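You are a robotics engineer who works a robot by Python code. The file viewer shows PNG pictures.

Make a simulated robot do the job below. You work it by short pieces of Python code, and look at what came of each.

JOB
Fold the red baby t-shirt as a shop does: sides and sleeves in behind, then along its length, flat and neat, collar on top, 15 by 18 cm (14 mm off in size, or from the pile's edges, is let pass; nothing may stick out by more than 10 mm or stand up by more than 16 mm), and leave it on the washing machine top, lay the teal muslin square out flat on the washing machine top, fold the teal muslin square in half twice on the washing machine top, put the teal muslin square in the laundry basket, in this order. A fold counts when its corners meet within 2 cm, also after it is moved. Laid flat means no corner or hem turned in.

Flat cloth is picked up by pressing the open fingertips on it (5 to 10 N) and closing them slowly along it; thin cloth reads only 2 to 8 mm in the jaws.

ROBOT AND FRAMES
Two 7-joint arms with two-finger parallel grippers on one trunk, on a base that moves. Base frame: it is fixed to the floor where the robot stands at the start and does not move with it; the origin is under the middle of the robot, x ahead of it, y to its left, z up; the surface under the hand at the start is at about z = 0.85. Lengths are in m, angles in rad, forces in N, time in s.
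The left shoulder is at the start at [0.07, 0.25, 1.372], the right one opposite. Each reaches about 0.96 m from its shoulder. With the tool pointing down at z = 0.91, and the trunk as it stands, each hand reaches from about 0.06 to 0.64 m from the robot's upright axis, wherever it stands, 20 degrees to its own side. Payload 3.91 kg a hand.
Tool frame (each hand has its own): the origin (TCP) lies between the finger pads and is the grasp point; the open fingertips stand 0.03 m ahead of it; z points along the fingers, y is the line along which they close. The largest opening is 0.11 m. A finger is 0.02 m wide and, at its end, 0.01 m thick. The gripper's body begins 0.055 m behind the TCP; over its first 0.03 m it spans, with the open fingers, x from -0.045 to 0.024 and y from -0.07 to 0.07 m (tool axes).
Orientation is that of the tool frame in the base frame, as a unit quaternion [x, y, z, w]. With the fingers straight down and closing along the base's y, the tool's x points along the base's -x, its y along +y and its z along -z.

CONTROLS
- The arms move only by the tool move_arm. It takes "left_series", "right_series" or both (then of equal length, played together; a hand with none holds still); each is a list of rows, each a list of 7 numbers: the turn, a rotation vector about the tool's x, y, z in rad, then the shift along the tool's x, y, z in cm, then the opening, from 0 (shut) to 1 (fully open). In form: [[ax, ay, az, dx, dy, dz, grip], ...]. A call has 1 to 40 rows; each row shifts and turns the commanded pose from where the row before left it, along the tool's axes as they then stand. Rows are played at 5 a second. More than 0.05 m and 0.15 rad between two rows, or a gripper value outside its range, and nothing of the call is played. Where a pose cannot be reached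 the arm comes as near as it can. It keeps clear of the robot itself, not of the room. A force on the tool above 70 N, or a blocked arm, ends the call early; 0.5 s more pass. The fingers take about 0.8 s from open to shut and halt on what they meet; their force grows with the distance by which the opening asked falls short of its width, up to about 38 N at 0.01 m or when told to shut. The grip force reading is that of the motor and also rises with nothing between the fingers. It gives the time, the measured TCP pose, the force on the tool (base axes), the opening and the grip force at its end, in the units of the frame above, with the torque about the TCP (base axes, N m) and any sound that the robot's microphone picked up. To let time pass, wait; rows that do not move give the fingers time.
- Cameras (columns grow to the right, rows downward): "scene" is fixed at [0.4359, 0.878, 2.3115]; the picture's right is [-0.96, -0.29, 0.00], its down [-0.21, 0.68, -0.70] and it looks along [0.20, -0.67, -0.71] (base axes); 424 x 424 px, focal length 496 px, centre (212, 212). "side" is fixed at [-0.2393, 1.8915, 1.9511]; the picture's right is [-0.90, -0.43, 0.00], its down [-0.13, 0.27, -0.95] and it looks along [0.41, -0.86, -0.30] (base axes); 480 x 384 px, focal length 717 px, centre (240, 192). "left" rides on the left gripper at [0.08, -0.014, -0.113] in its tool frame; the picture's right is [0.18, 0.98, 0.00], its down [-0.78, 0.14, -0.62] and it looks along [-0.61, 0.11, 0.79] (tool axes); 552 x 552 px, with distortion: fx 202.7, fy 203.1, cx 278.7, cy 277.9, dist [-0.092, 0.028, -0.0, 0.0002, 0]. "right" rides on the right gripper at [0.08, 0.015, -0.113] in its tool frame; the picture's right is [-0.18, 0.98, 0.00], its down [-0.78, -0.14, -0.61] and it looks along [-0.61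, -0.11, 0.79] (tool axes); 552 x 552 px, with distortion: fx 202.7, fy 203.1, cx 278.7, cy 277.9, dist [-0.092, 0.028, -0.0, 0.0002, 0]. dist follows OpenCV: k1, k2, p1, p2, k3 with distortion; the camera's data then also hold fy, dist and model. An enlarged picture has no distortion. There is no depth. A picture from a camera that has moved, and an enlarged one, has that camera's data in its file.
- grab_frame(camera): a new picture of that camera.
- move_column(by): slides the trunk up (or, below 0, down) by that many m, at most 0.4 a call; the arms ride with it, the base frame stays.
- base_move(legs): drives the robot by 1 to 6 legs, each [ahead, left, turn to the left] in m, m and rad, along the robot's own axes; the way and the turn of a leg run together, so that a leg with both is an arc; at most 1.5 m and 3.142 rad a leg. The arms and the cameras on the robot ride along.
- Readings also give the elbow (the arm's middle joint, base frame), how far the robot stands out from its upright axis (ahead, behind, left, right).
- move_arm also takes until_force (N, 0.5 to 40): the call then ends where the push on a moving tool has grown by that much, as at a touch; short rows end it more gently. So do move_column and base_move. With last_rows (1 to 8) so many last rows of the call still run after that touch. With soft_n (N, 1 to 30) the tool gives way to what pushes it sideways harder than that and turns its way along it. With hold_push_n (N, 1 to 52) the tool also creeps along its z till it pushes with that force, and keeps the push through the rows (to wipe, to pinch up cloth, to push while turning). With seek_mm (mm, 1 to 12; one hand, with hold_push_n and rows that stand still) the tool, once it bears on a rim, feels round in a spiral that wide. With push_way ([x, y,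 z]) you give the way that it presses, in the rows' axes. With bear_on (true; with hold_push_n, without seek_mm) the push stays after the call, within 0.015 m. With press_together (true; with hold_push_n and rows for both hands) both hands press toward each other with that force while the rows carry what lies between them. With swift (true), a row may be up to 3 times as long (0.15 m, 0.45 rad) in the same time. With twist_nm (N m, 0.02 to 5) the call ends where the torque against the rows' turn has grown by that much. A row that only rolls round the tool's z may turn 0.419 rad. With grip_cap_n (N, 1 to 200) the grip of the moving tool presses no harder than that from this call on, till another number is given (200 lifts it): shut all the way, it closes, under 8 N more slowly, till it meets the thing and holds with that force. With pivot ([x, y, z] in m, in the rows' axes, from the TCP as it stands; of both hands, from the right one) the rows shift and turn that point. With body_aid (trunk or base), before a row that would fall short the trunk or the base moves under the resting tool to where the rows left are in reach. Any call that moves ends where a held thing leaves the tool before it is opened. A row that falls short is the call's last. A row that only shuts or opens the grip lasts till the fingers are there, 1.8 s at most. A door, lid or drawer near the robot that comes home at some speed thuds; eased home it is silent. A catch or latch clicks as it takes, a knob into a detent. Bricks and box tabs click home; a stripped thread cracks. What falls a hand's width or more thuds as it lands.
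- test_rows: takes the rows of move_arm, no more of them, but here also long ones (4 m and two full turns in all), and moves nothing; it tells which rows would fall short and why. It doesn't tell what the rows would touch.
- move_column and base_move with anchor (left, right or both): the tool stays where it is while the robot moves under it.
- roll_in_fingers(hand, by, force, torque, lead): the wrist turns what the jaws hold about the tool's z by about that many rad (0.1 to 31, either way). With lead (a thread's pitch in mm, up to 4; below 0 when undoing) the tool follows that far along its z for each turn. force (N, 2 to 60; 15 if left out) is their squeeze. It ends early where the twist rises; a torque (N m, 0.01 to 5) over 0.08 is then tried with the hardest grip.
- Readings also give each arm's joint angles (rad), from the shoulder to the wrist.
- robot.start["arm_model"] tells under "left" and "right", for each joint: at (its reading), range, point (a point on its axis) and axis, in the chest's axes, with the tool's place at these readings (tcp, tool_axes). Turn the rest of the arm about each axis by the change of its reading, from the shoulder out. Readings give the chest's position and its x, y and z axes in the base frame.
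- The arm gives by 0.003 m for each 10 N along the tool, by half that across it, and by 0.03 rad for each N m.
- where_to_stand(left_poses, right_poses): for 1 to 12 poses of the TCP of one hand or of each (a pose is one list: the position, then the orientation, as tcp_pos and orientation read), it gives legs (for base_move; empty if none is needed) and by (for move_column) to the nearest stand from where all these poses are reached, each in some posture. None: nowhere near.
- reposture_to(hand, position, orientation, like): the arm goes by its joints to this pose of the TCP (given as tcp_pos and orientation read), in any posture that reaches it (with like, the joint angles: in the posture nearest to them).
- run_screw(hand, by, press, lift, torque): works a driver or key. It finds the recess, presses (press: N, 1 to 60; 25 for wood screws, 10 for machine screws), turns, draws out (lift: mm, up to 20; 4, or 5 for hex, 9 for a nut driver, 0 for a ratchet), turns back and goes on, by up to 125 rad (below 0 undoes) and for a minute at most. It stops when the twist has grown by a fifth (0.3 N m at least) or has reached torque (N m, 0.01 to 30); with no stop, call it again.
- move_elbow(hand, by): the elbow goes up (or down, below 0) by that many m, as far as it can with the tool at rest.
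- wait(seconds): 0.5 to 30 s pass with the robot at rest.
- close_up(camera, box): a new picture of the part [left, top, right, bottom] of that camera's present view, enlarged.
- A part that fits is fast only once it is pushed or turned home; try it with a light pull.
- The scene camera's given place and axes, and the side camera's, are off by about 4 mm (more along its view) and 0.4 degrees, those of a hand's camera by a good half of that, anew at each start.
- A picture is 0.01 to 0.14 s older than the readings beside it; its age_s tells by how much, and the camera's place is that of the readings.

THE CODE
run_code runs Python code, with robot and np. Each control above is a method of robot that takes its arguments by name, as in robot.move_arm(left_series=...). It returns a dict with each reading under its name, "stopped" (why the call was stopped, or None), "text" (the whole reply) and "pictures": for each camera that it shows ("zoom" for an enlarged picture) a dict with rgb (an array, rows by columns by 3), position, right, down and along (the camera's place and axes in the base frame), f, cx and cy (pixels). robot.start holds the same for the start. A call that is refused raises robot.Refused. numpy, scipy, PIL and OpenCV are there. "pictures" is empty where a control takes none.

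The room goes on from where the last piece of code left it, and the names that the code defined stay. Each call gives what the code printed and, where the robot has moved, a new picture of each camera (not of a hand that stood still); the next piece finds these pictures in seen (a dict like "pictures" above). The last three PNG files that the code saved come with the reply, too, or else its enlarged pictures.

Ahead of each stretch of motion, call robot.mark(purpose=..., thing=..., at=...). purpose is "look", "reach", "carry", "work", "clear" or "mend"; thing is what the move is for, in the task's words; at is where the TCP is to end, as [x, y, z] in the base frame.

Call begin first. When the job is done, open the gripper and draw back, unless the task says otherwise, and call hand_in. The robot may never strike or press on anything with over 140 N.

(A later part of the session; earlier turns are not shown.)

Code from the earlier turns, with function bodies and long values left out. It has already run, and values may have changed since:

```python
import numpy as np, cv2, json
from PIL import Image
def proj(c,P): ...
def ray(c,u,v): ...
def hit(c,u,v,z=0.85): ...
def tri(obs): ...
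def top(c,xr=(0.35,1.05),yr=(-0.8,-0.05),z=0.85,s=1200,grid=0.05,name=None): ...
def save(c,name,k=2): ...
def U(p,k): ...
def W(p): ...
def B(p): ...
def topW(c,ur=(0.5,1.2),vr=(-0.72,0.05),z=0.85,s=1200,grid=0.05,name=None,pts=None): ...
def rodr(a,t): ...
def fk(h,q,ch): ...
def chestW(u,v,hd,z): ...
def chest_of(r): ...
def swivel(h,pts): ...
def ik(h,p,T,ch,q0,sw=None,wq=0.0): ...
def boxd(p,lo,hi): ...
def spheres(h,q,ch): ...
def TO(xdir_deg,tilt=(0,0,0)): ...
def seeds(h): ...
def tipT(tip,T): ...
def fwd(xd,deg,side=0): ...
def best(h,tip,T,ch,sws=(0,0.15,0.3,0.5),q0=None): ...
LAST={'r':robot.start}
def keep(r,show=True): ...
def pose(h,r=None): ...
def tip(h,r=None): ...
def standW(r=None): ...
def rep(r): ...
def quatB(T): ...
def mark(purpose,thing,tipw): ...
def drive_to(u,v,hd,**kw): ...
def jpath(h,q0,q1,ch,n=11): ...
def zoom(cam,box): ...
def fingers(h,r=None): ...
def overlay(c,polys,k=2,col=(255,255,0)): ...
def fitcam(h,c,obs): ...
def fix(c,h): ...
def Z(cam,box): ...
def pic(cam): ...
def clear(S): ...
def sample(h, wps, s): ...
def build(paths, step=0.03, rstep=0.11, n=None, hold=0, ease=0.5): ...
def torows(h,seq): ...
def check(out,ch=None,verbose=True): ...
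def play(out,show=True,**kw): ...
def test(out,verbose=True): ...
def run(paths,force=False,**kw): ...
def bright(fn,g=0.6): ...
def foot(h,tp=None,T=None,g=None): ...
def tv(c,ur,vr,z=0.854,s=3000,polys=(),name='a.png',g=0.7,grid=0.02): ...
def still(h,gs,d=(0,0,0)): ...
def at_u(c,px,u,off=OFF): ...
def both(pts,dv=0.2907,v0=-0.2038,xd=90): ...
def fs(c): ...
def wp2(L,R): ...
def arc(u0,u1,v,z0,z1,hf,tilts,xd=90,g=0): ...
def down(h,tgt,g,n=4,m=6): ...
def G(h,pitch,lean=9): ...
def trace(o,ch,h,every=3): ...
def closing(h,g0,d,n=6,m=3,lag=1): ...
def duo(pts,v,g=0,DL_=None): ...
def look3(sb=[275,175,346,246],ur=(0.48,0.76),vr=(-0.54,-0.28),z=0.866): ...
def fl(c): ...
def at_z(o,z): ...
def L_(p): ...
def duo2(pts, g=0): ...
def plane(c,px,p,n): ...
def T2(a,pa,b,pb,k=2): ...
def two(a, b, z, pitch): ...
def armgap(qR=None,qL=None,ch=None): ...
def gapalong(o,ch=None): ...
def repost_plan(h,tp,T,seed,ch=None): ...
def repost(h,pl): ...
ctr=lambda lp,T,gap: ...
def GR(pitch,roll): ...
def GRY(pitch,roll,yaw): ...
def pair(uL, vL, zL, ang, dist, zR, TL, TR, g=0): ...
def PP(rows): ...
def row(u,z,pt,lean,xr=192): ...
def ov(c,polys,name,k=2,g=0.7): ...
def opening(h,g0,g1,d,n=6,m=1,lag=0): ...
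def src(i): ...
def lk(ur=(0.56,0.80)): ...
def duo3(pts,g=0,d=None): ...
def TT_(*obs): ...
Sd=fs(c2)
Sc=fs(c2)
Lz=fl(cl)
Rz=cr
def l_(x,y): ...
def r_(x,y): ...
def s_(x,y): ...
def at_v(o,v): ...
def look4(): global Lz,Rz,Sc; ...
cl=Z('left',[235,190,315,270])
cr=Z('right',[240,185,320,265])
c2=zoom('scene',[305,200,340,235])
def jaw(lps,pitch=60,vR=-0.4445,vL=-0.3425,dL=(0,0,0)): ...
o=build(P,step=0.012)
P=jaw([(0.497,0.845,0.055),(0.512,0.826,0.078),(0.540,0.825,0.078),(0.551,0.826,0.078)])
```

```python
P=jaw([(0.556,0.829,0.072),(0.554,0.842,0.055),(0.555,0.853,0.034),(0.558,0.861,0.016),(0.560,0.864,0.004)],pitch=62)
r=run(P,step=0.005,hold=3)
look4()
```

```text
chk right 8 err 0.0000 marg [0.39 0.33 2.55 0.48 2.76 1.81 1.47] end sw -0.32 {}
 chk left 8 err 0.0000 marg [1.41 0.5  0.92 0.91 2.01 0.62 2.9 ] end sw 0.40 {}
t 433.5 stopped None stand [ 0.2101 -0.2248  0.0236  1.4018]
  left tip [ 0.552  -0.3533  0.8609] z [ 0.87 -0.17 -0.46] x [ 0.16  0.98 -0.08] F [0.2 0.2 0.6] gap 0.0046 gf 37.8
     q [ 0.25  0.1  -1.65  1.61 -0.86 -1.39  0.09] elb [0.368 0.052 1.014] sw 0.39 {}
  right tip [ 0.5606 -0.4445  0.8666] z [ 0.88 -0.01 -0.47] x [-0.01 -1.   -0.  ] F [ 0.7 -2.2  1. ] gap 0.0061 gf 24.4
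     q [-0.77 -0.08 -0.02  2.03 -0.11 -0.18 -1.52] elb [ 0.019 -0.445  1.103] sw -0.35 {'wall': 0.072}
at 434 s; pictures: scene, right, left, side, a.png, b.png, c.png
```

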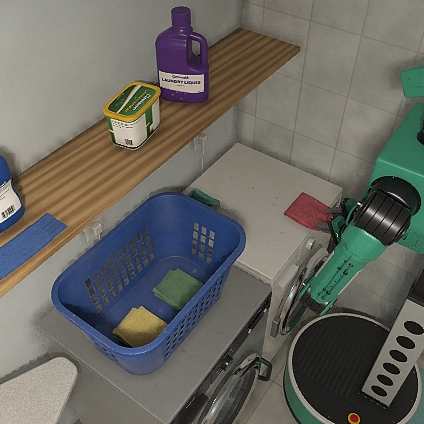

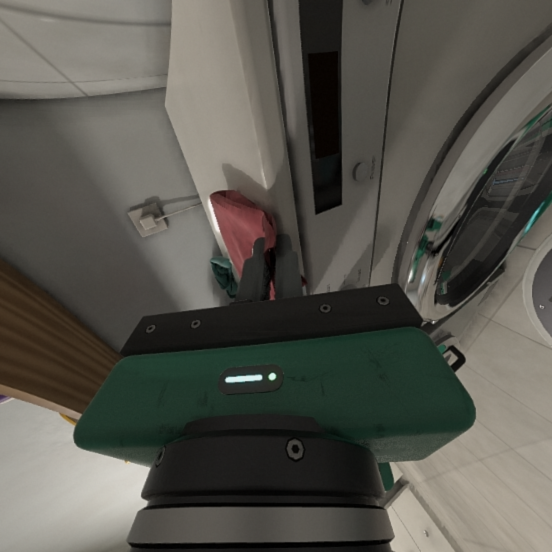

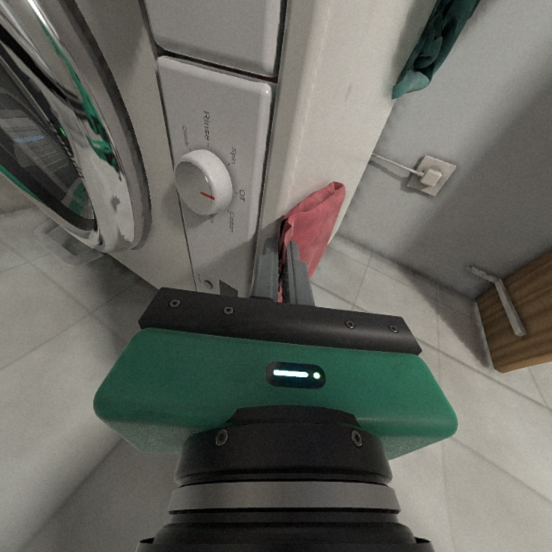

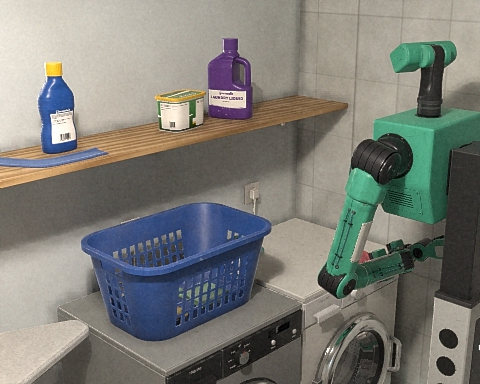

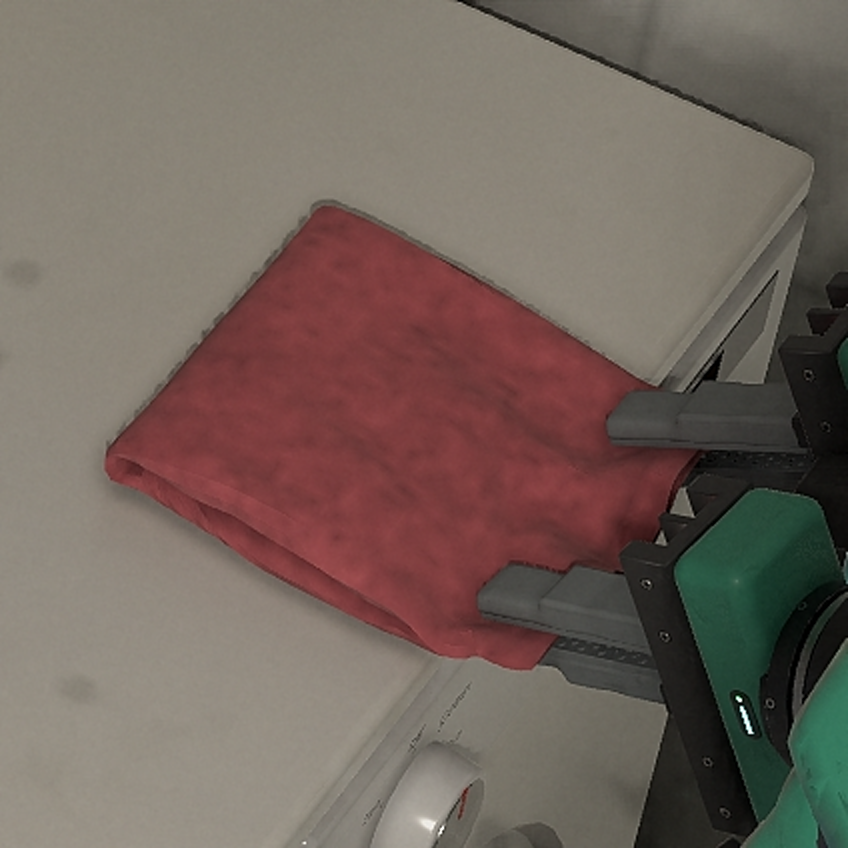

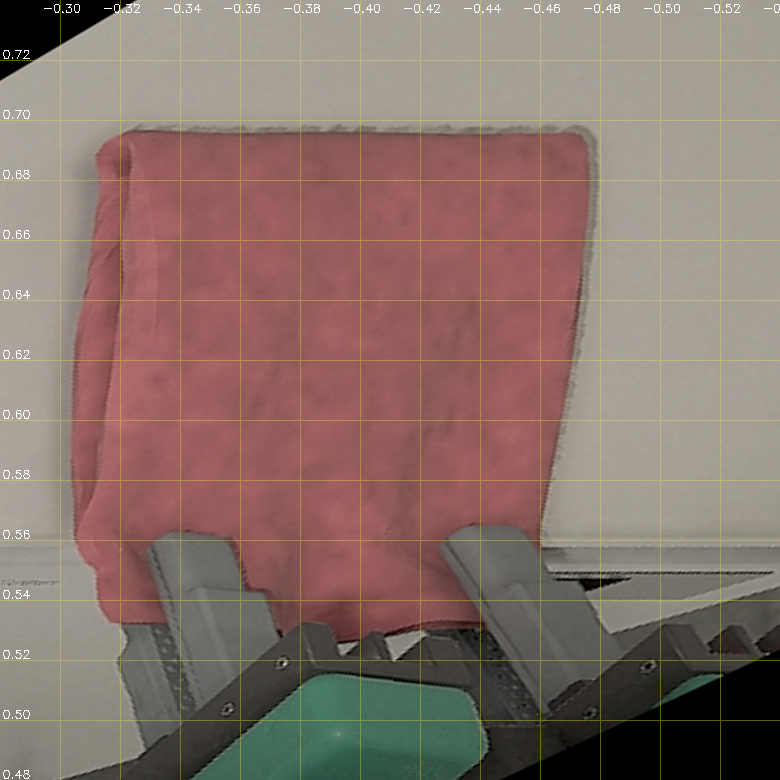

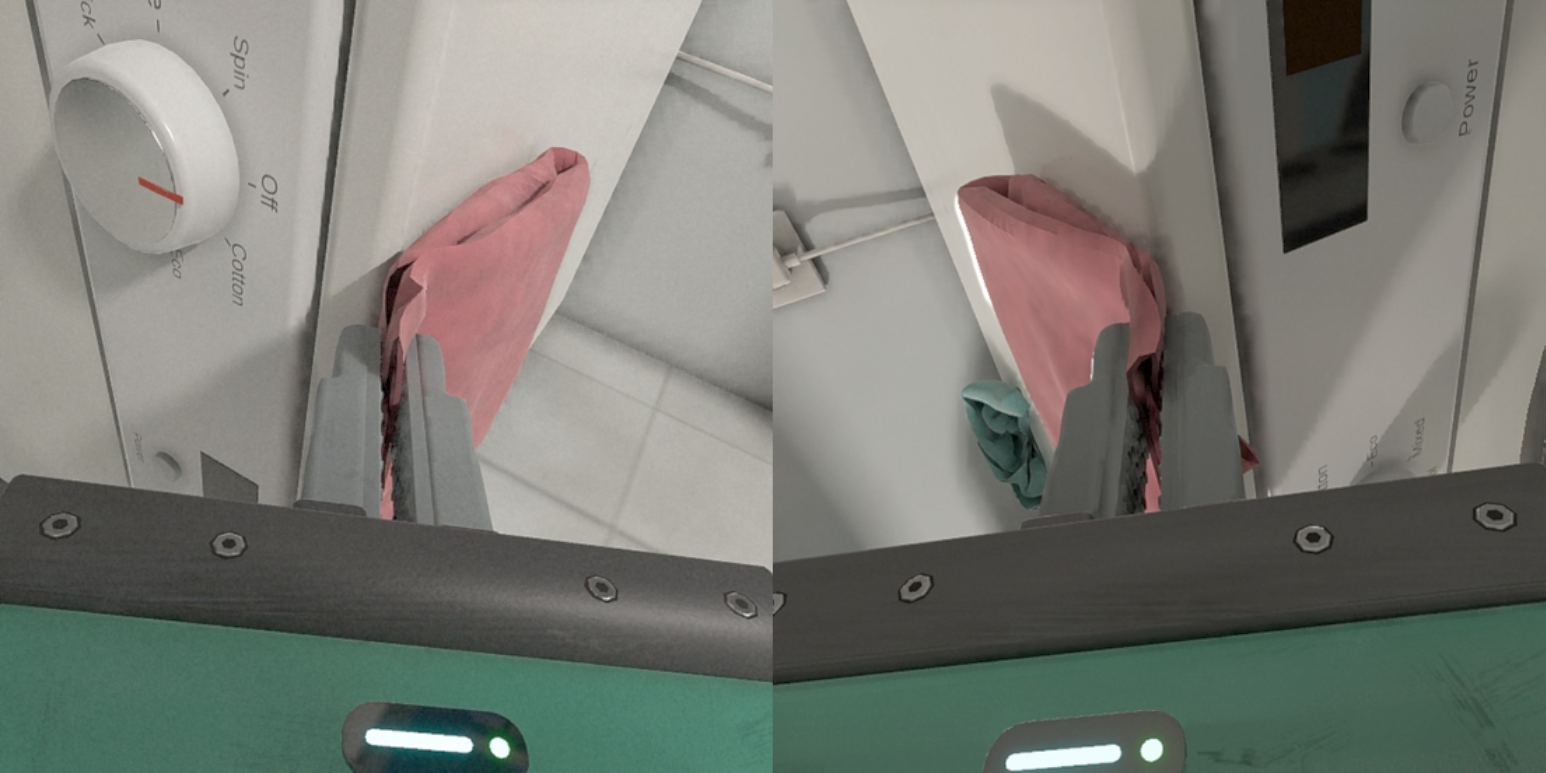

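```python
mark('work','red baby t-shirt',(0.79,-0.4445,0.88))
DL=tip('left')-tip('right');print(DL)
cr=Z('right',[270,240,340,310]);save(cr,'a.png',1.5);bright('a.png',0.55)
r=run(duo3([(0.566,-0.4445,0.885,60),(0.580,-0.4445,0.915,54)]),step=0.014)
cl=Z('left',[170,150,370,350]);cr=Z('right',[185,150,385,350])
Image.fromarray(cv2.resize(np.hstack([cl['rgb'],cr['rgb']]),None,fx=1.4,fy=1.4)).save('c.png');bright('c.png',0.55)
c2=zoom('side',[335,220,405,276]);save(c2,'b.png',2)
```

```text
[-0.0086  0.0912 -0.0056]
 chk right 5 err 0.0000 marg [0.39 0.33 2.53 0.29 2.75 1.44 1.46] end sw -0.21 {}
 chk left 5 err 0.0000 marg [1.41 0.5  0.93 0.74 2.03 0.56 2.91] end sw 0.43 {}
t 435.0 stopped None stand [ 0.2101 -0.2248  0.0236  1.4019]
  left tip [ 0.5717 -0.354   0.909 ] z [ 0.8  -0.17 -0.58] x [ 0.14  0.99 -0.1 ] F [-0.1  0.4  0.2] gap 0.0046 gf 38.4
     q [ 0.29  0.11 -1.56  1.78 -0.64 -1.45 -0.09] elb [0.387 0.054 1.019] sw 0.42 {}
  right tip [ 0.58   -0.4444  0.9149] z [ 0.81 -0.   -0.59] x [ 0. -1.  0.] F [-0.1 -2.2 -0.3] gap 0.0058 gf 24.2
     q [-0.73 -0.06 -0.04  2.23 -0.1  -0.56 -1.53] elb [ 0.034 -0.454  1.09 ] sw -0.22 {'wall': 0.072}
at 435 s; pictures: scene, right, left, side, a.png, c.png, b.png
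```

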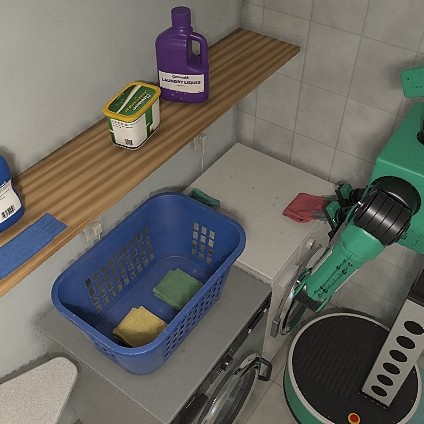

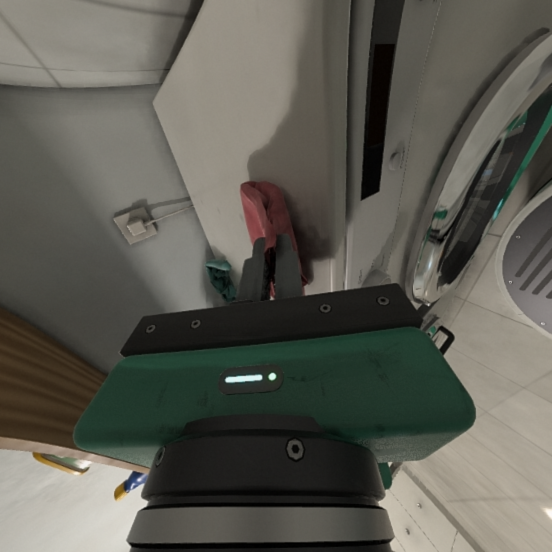

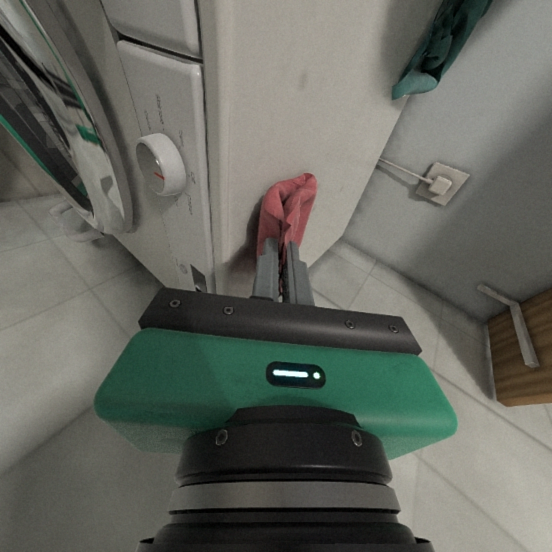

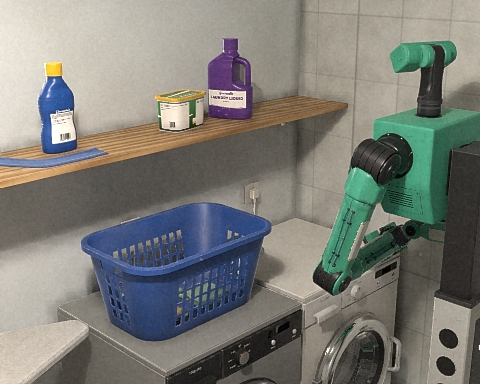

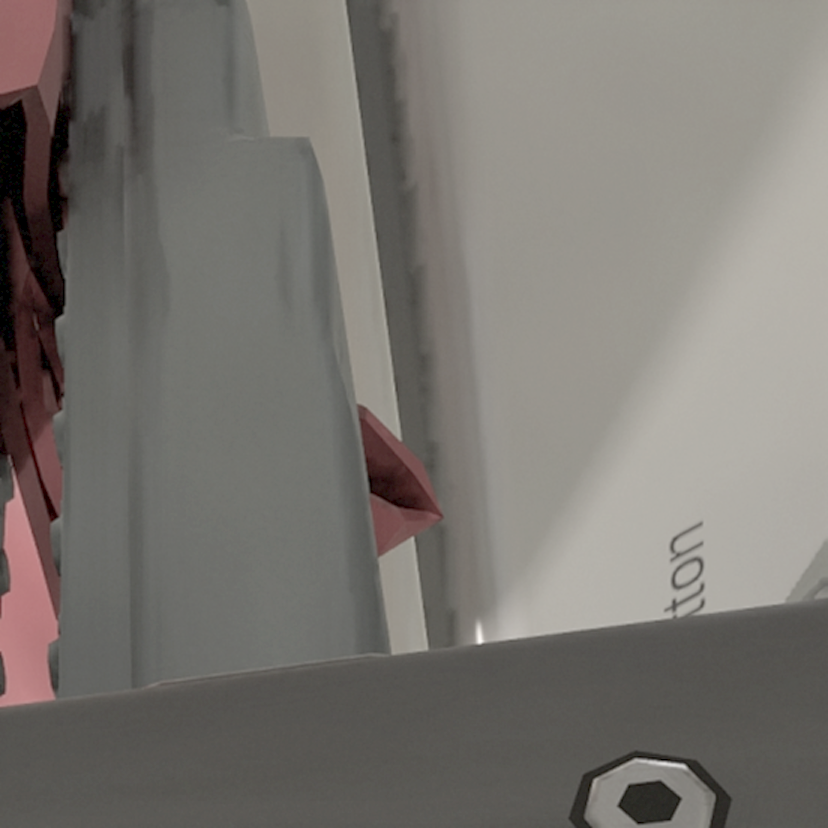

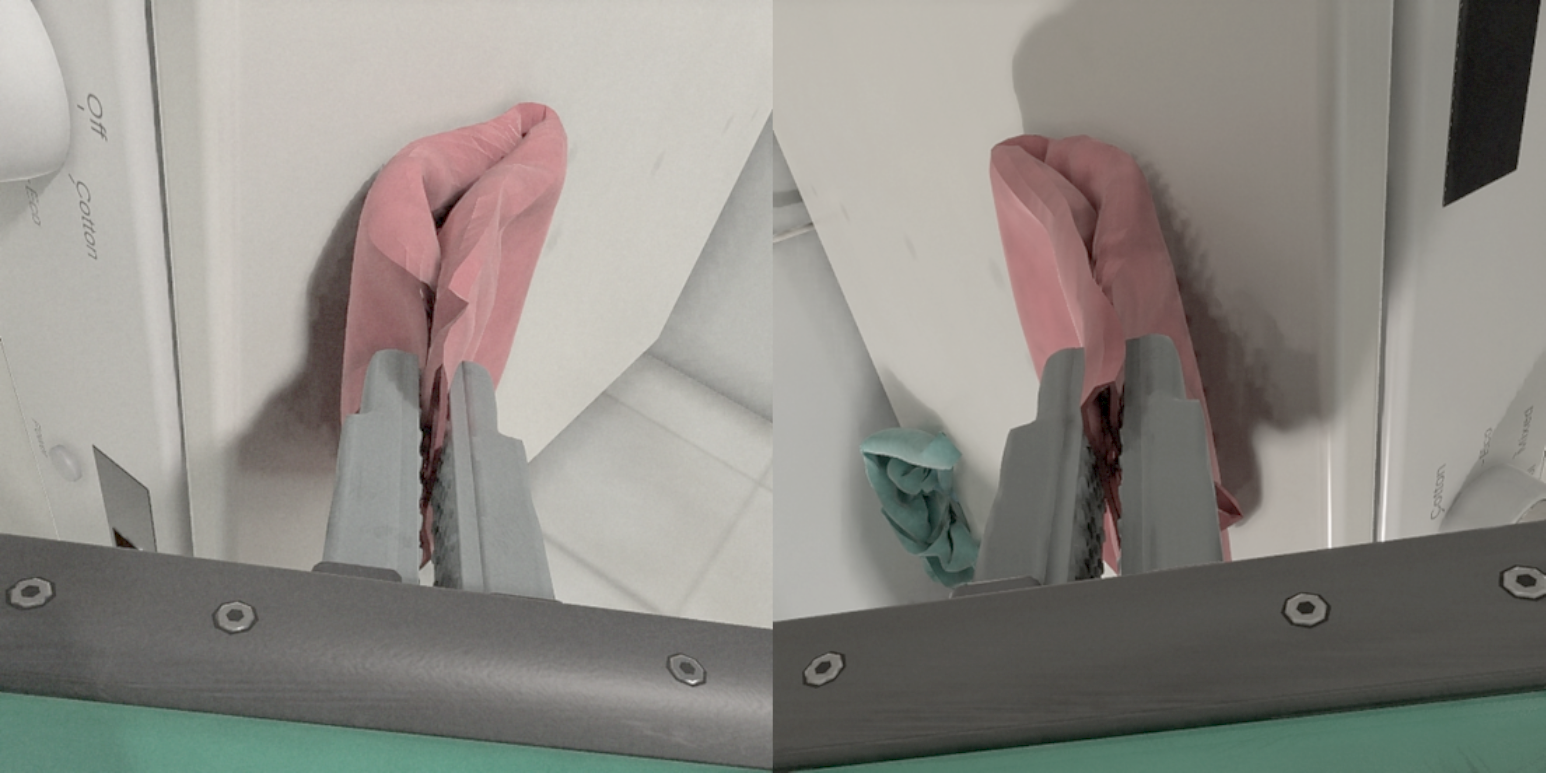

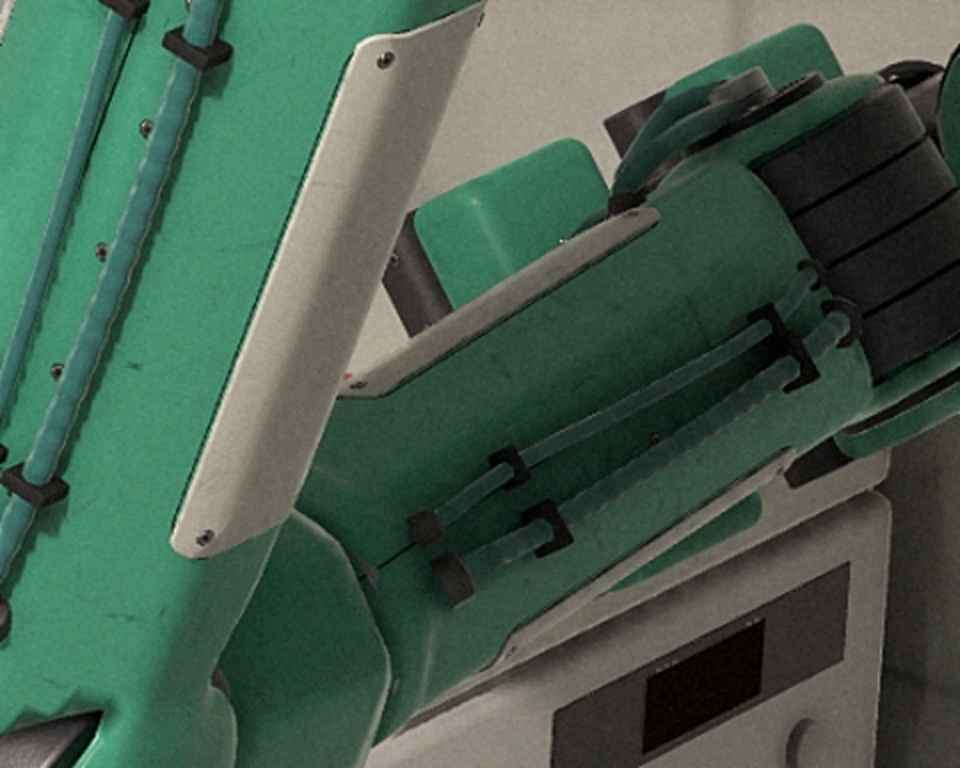

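```python
ch=chest_of(LAST['r'])
DL=DL+[0,0.003,0]
for pts in ([(0.60,0.96,42),(0.62,1.005,28),(0.645,1.01,18),(0.68,1.0,9),(0.71,0.985,1),(0.745,0.95,-9),(0.775,0.91,-18),(0.792,0.884,-24)],
            [(0.60,0.96,42),(0.62,1.005,28),(0.645,1.01,20),(0.68,1.0,12),(0.72,0.985,3),(0.76,0.95,-7),(0.79,0.91,-14),(0.805,0.884,-17)]):
    P=duo3([(u,-0.4445,z,p) for u,z,p in pts]);o=build(P,step=0.02);print(check(o),test(o));print(gapalong(o))
    trace(o,ch,'right',3);trace(o,ch,'left',3)
```

```text
chk right 20 err 0.0097 marg [0.46 0.01 2.04 0.09 2.21 0.01 1.03] end sw -0.61 {}
 chk left 20 err 0.0000 marg [1.46 0.02 1.04 0.32 2.16 0.2  2.  ] end sw 0.35 {}
  test: every row is in reach
False True
[ 0.002  0.003  0.004  0.005  0.005  0.005  0.005  0.005  0.005  0.003  0.001 -0.001 -0.001 -0.001  0.001  0.002  0.003  0.005  0.005  0.005]
right [ 0.584 -0.444  0.923] [-0.69 -0.05 -0.04  2.26 -0.1  -0.66 -1.53] e0.000 elb [ 0.04 -0.45  1.08]
right [ 0.6   -0.444  0.961] [-0.55 -0.06 -0.04  2.37 -0.09 -1.1  -1.56] e0.000 elb [ 0.09 -0.45  1.05]
right [ 0.624 -0.444  1.006] [-0.23 -0.09 -0.03  2.4  -0.1  -1.72 -1.59] e0.000 elb [ 0.21 -0.44  1.01]
right [ 0.679 -0.444  1.   ] [ 0.12 -0.35  0.18  2.14 -0.37 -2.   -1.91] e0.000 elb [ 0.34 -0.34  1.03]
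right [ 0.729 -0.444  0.968] [ 0.32 -0.39  0.32  1.8  -0.53 -2.   -1.97] e0.010 elb [ 0.41 -0.32  1.06]
right [ 0.764 -0.444  0.926] [ 0.5  -0.39  0.47  1.47 -0.65 -2.   -1.97] e0.001 elb [ 0.47 -0.32  1.08]
right [ 0.787 -0.444  0.892] [ 0.61 -0.32  0.52  1.17 -0.65 -1.98 -1.89] e0.000 elb [ 0.51 -0.35  1.1 ]
left [ 0.575 -0.353  0.918] [ 0.3   0.1  -1.53  1.8  -0.57 -1.46 -0.12] e0.000 elb [0.39 0.05 1.02]
left [ 0.592 -0.35   0.955] [ 0.35  0.08 -1.4   1.91 -0.32 -1.56 -0.26] e0.000 elb [0.41 0.05 1.03]
left [ 0.615 -0.35   1.001] [ 0.41 -0.   -1.19  1.93  0.03 -1.75 -0.4 ] e0.000 elb [0.44 0.01 1.04]
left [ 0.67  -0.35   0.995] [ 0.49 -0.09 -0.96  1.71  0.33 -1.81 -0.53] e0.000 elb [ 0.47 -0.02  1.06]
left [ 0.721 -0.35   0.962] [ 0.58 -0.16 -0.82  1.38  0.51 -1.79 -0.65] e0.000 elb [ 0.5  -0.04  1.08]
left [ 0.755 -0.35   0.92 ] [ 0.69 -0.23 -0.74  1.    0.61 -1.73 -0.78] e0.000 elb [ 0.53 -0.07  1.11]
left [ 0.778 -0.35   0.886] [ 0.84 -0.33 -0.68  0.55  0.68 -1.63 -0.94] e0.000 elb [ 0.56 -0.11  1.16]
 chk right 21 err 0.0024 marg [0.46 0.01 2.11 0.09 2.29 0.01 1.03] end sw -0.55 {}
 chk left 21 err 0.0000 marg [1.46 0.07 1.04 0.52 2.22 0.22 2.05] end sw 0.36 {}
  test: every row is in reach
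True True
[0.002 0.003 0.004 0.005 0.005 0.005 0.005 0.005 0.005 0.005 0.005 0.001 0.001 0.001 0.001 0.003 0.004 0.005 0.005 0.005 0.005]
right [ 0.584 -0.444  0.923] [-0.7  -0.05 -0.04  2.25 -0.1  -0.66 -1.53] e0.000 elb [ 0.04 -0.45  1.08]
right [ 0.599 -0.444  0.959] [-0.56 -0.06 -0.04  2.37 -0.09 -1.07 -1.56] e0.000 elb [ 0.09 -0.45  1.05]
right [ 0.621 -0.444  1.005] [-0.26 -0.08 -0.03  2.42 -0.1  -1.67 -1.59] e0.000 elb [ 0.2  -0.44  1.01]
right [ 0.678 -0.444  1.001] [ 0.06 -0.16  0.05  2.17 -0.17 -2.   -1.69] e0.000 elb [ 0.32 -0.41  1.01]
right [ 0.732 -0.444  0.977] [ 0.31 -0.39  0.3   1.86 -0.5  -2.   -1.97] e0.002 elb [ 0.41 -0.32  1.05]
right [ 0.77  -0.444  0.938] [ 0.46 -0.37  0.4   1.55 -0.57 -1.99 -1.94] e0.000 elb [ 0.46 -0.33  1.07]
right [ 0.795 -0.444  0.902] [ 0.55 -0.32  0.44  1.29 -0.57 -1.95 -1.88] e0.000 elb [ 0.5  -0.35  1.09]
left [ 0.575 -0.353  0.917] [ 0.3   0.1  -1.53  1.8  -0.57 -1.46 -0.12] e0.000 elb [0.39 0.05 1.02]
left [ 0.591 -0.35   0.953] [ 0.34  0.08 -1.41  1.9  -0.33 -1.56 -0.25] e0.000 elb [0.41 0.05 1.03]
left [ 0.612 -0.35   1.   ] [ 0.4   0.   -1.21  1.94 -0.   -1.74 -0.39] e0.000 elb [0.43 0.02 1.04]
left [ 0.669 -0.35   0.995] [ 0.48 -0.07 -0.99  1.74  0.29 -1.78 -0.52] e0.000 elb [ 0.47 -0.01  1.06]
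left [ 0.723 -0.35   0.972] [ 0.58 -0.14 -0.85  1.44  0.47 -1.77 -0.63] e0.000 elb [ 0.5  -0.04  1.08]
left [ 0.762 -0.35   0.932] [ 0.68 -0.21 -0.77  1.1   0.57 -1.71 -0.76] e0.000 elb [ 0.53 -0.06  1.11]
left [ 0.787 -0.35   0.896] [ 0.78 -0.28 -0.73  0.76  0.62 -1.62 -0.88] e0.000 elb [ 0.55 -0.09  1.14]
at 435 s; pictures: scene, side
```

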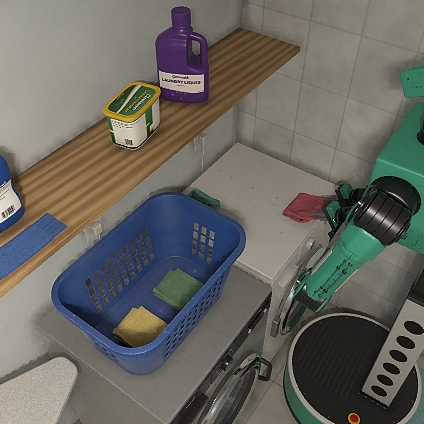

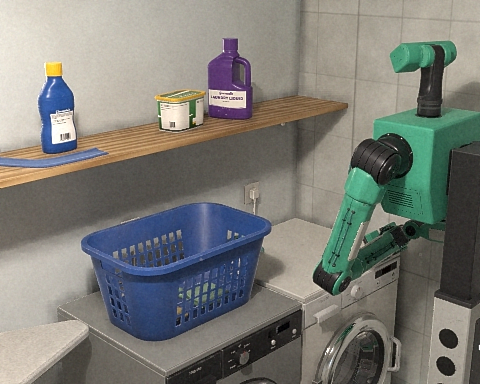

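```python
r=run(duo3([(0.597,-0.4445,0.958,43),(0.612,-0.4445,0.995,32),(0.630,-0.4445,1.004,26)]),step=0.018)
def look5(sd=[310,195,400,267],sc=[265,165,346,246]):
    global Sc,Lz,Rz,Sd
    c2=zoom('scene',sc);save(c2,'a.png',2);Sc=fs(c2);c2=zoom('side',sd);save(c2,'b.png',2);Sd=fs(c2)
    cl=Z('left',[150,110,390,350]);cr=Z('right',[165,110,405,350]);Lz=fl(cl);Rz=cr
    Image.fromarray(cv2.resize(np.hstack([cl['rgb'],cr['rgb']]),None,fx=1.4,fy=1.4)).save('c.png');bright('c.png',0.6)
look5()
```

```text
chk right 8 err 0.0000 marg [0.45 0.32 2.52 0.09 2.76 0.29 1.41] end sw -0.11 {}
 chk left 8 err 0.0000 marg [1.46 0.4  1.03 0.56 2.29 0.27 2.59] end sw 0.42 {}
t 437.3 stopped None stand [ 0.2101 -0.2248  0.0236  1.4017]
  left tip [ 0.6215 -0.3496  0.9987] z [ 0.43 -0.18 -0.89] x [ 0.08  0.98 -0.16] F [-0.3  0.5  0.4] gap 0.0046 gf 38.3
     q [ 0.41  0.   -1.18  1.93  0.03 -1.74 -0.4 ] elb [0.438 0.014 1.038] sw 0.42 {}
  right tip [ 0.6306 -0.4447  1.0034] z [ 0.44 -0.   -0.9 ] x [ 0. -1.  0.] F [ 0.2  0.1 -1. ] gap 0.0058 gf 23.9
     q [-0.22 -0.08 -0.04  2.4  -0.09 -1.72 -1.59] elb [ 0.216 -0.442  1.008] sw -0.10 {'wall': 0.071}
at 439 s; pictures: scene, right, left, side, a.png, b.png, c.png
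```

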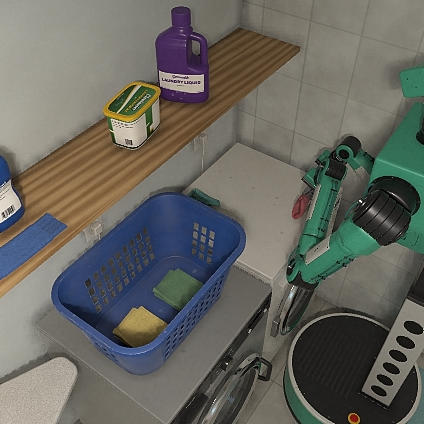

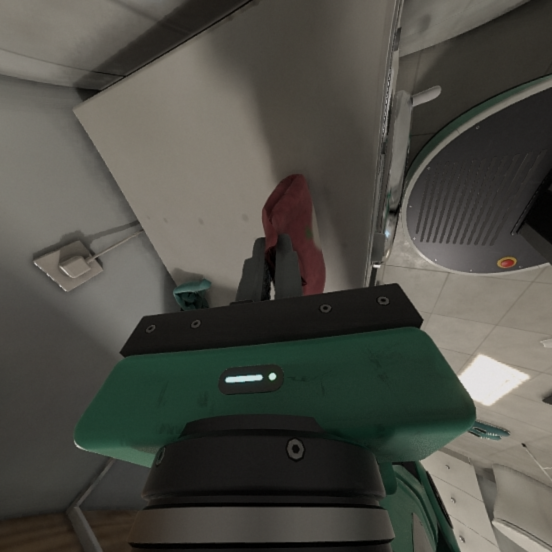

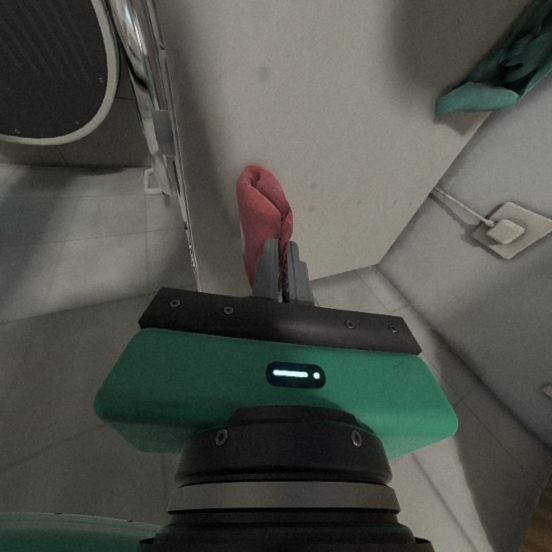

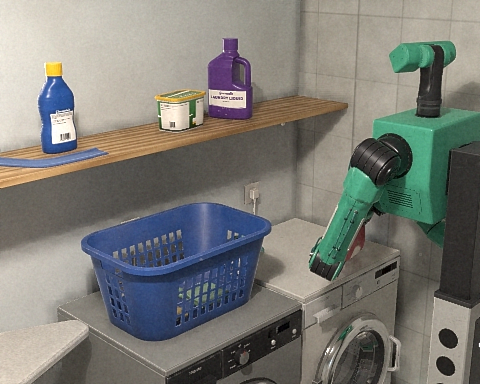

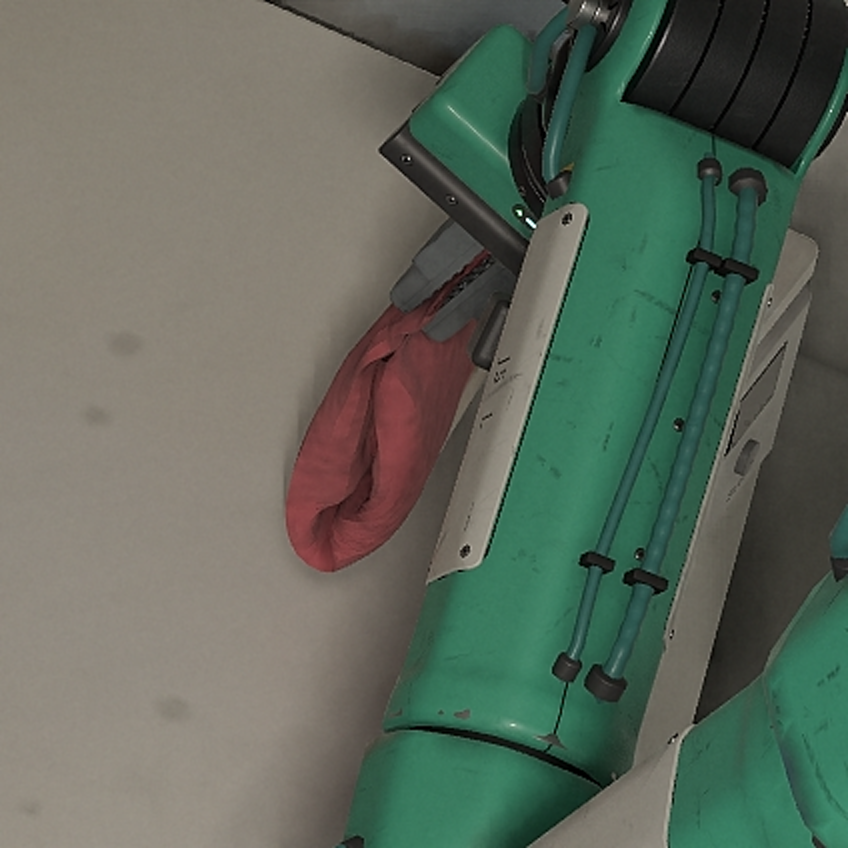

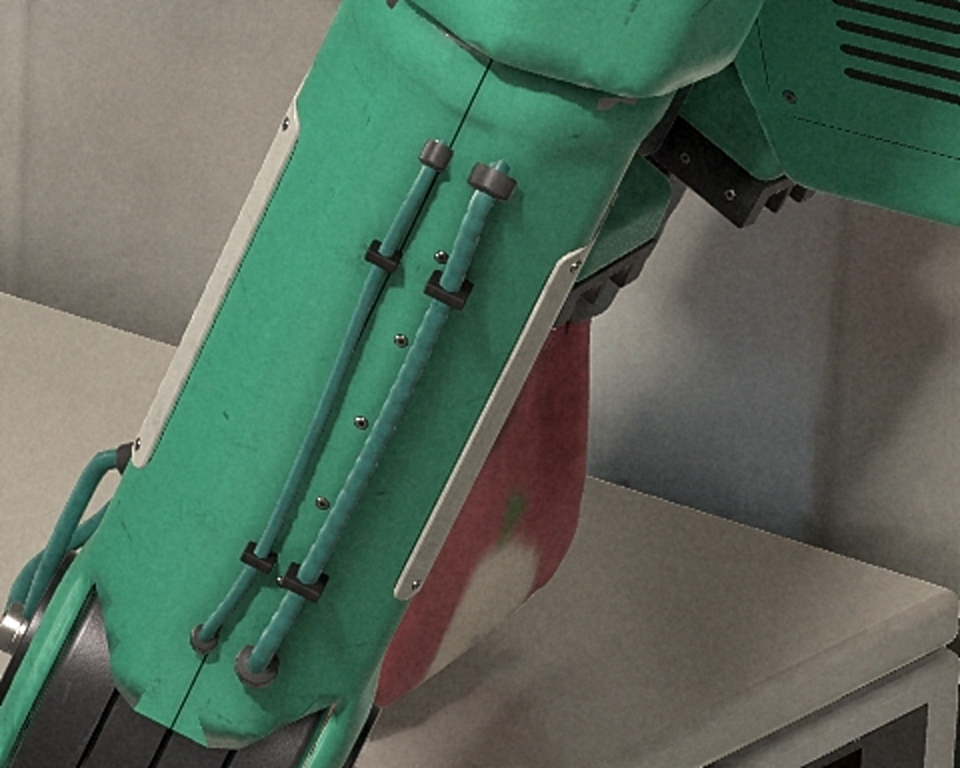

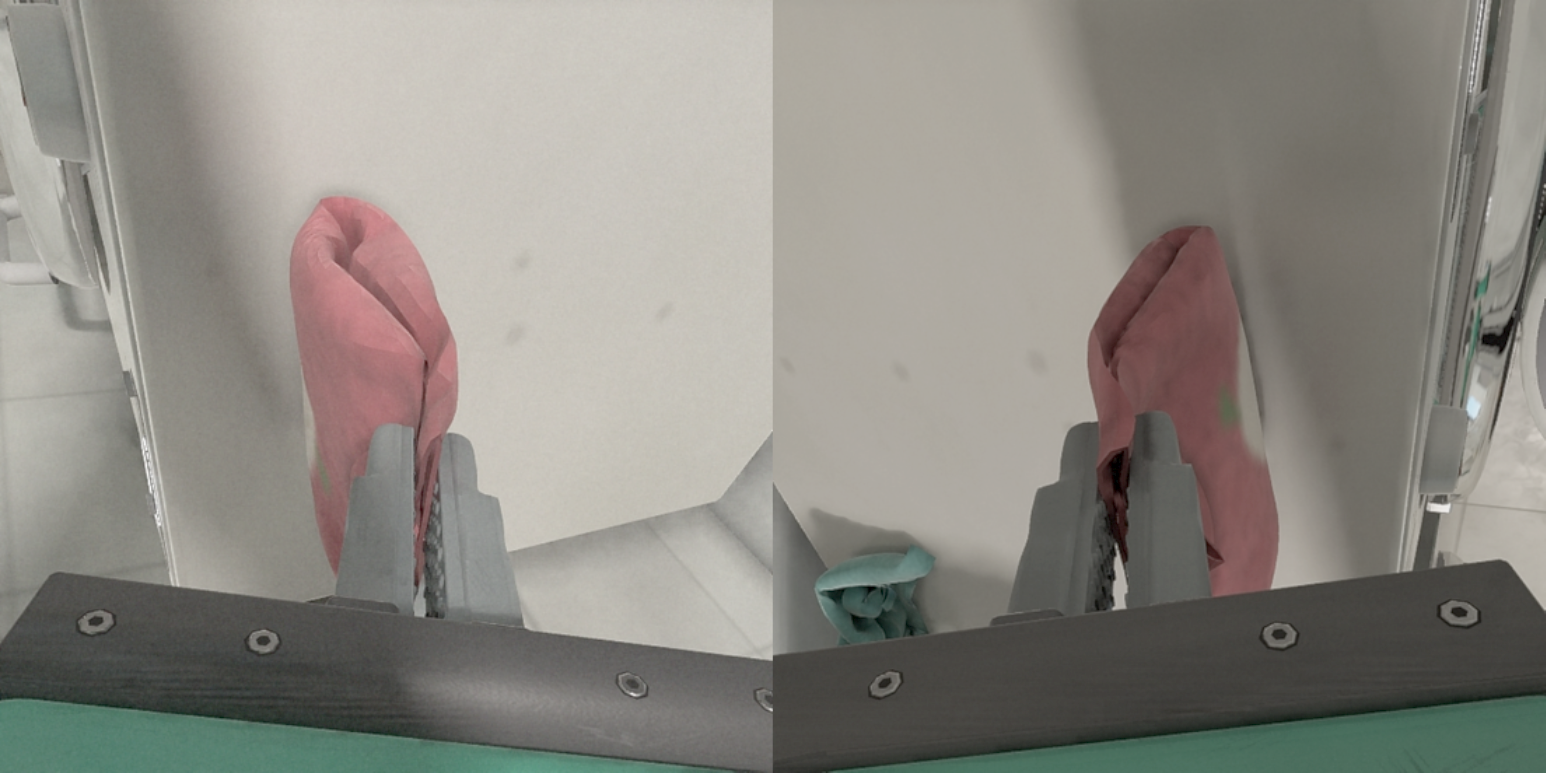

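```python
print('bottom L',TT_(s_(325,570),l_(340,198)))
print('bottom R',at_v(r_(1195,227),-0.47),at_v(r_(1195,227),-0.465))
```

```text
bottom L (array([ 0.6462, -0.3228,  0.8663]), array([7.2, 7.2]))
bottom R [ 0.6603 -0.47    0.8728] [ 0.6704 -0.465   0.8494]
at 439 s; pictures: none, as the robot has not moved
```

```python
r=run(duo3([(0.648,-0.4445,0.993,23),(0.682,-0.4445,0.988,16),(0.722,-0.4445,0.977,7),(0.762,-0.4445,0.950,-3)]),step=0.016)
look5(sd=[290,200,380,272])
```

```text
chk right 11 err 0.0001 marg [0.96 0.1  2.29 0.16 2.44 0.01 1.13] end sw -0.42 {}
 chk left 11 err 0.0000 marg [1.57 0.24 1.4  0.61 2.34 0.28 2.31] end sw 0.38 {}
t 440.9 stopped stopped in row 1 (right hand): the arm was blocked (forearm on something outside); the commanded pose is now the measured one stand [ 0.2102 -0.2248  0.0236  1.4022]
  left tip [ 0.6219 -0.3488  0.9986] z [ 0.43 -0.18 -0.88] x [ 0.08  0.98 -0.16] F [-0.1  0.2  0.5] gap 0.0046 gf 38.2
     q [ 0.41  0.   -1.18  1.93  0.03 -1.74 -0.4 ] elb [0.438 0.016 1.038] sw 0.42 {}
  right tip [ 0.6302 -0.4428  1.0024] z [ 0.44  0.   -0.9 ] x [ 0.01 -1.   -0.  ] F [-0.5 -0.7 -0.5] gap 0.0058 gf 23.6
     q [-0.16  0.34 -0.26  2.4   0.11 -1.71 -1.13] elb [ 0.245 -0.6    1.025] sw 0.36 {'wall': -0.049}
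at 441 s; pictures: scene, side, a.png, b.png, c.png
```

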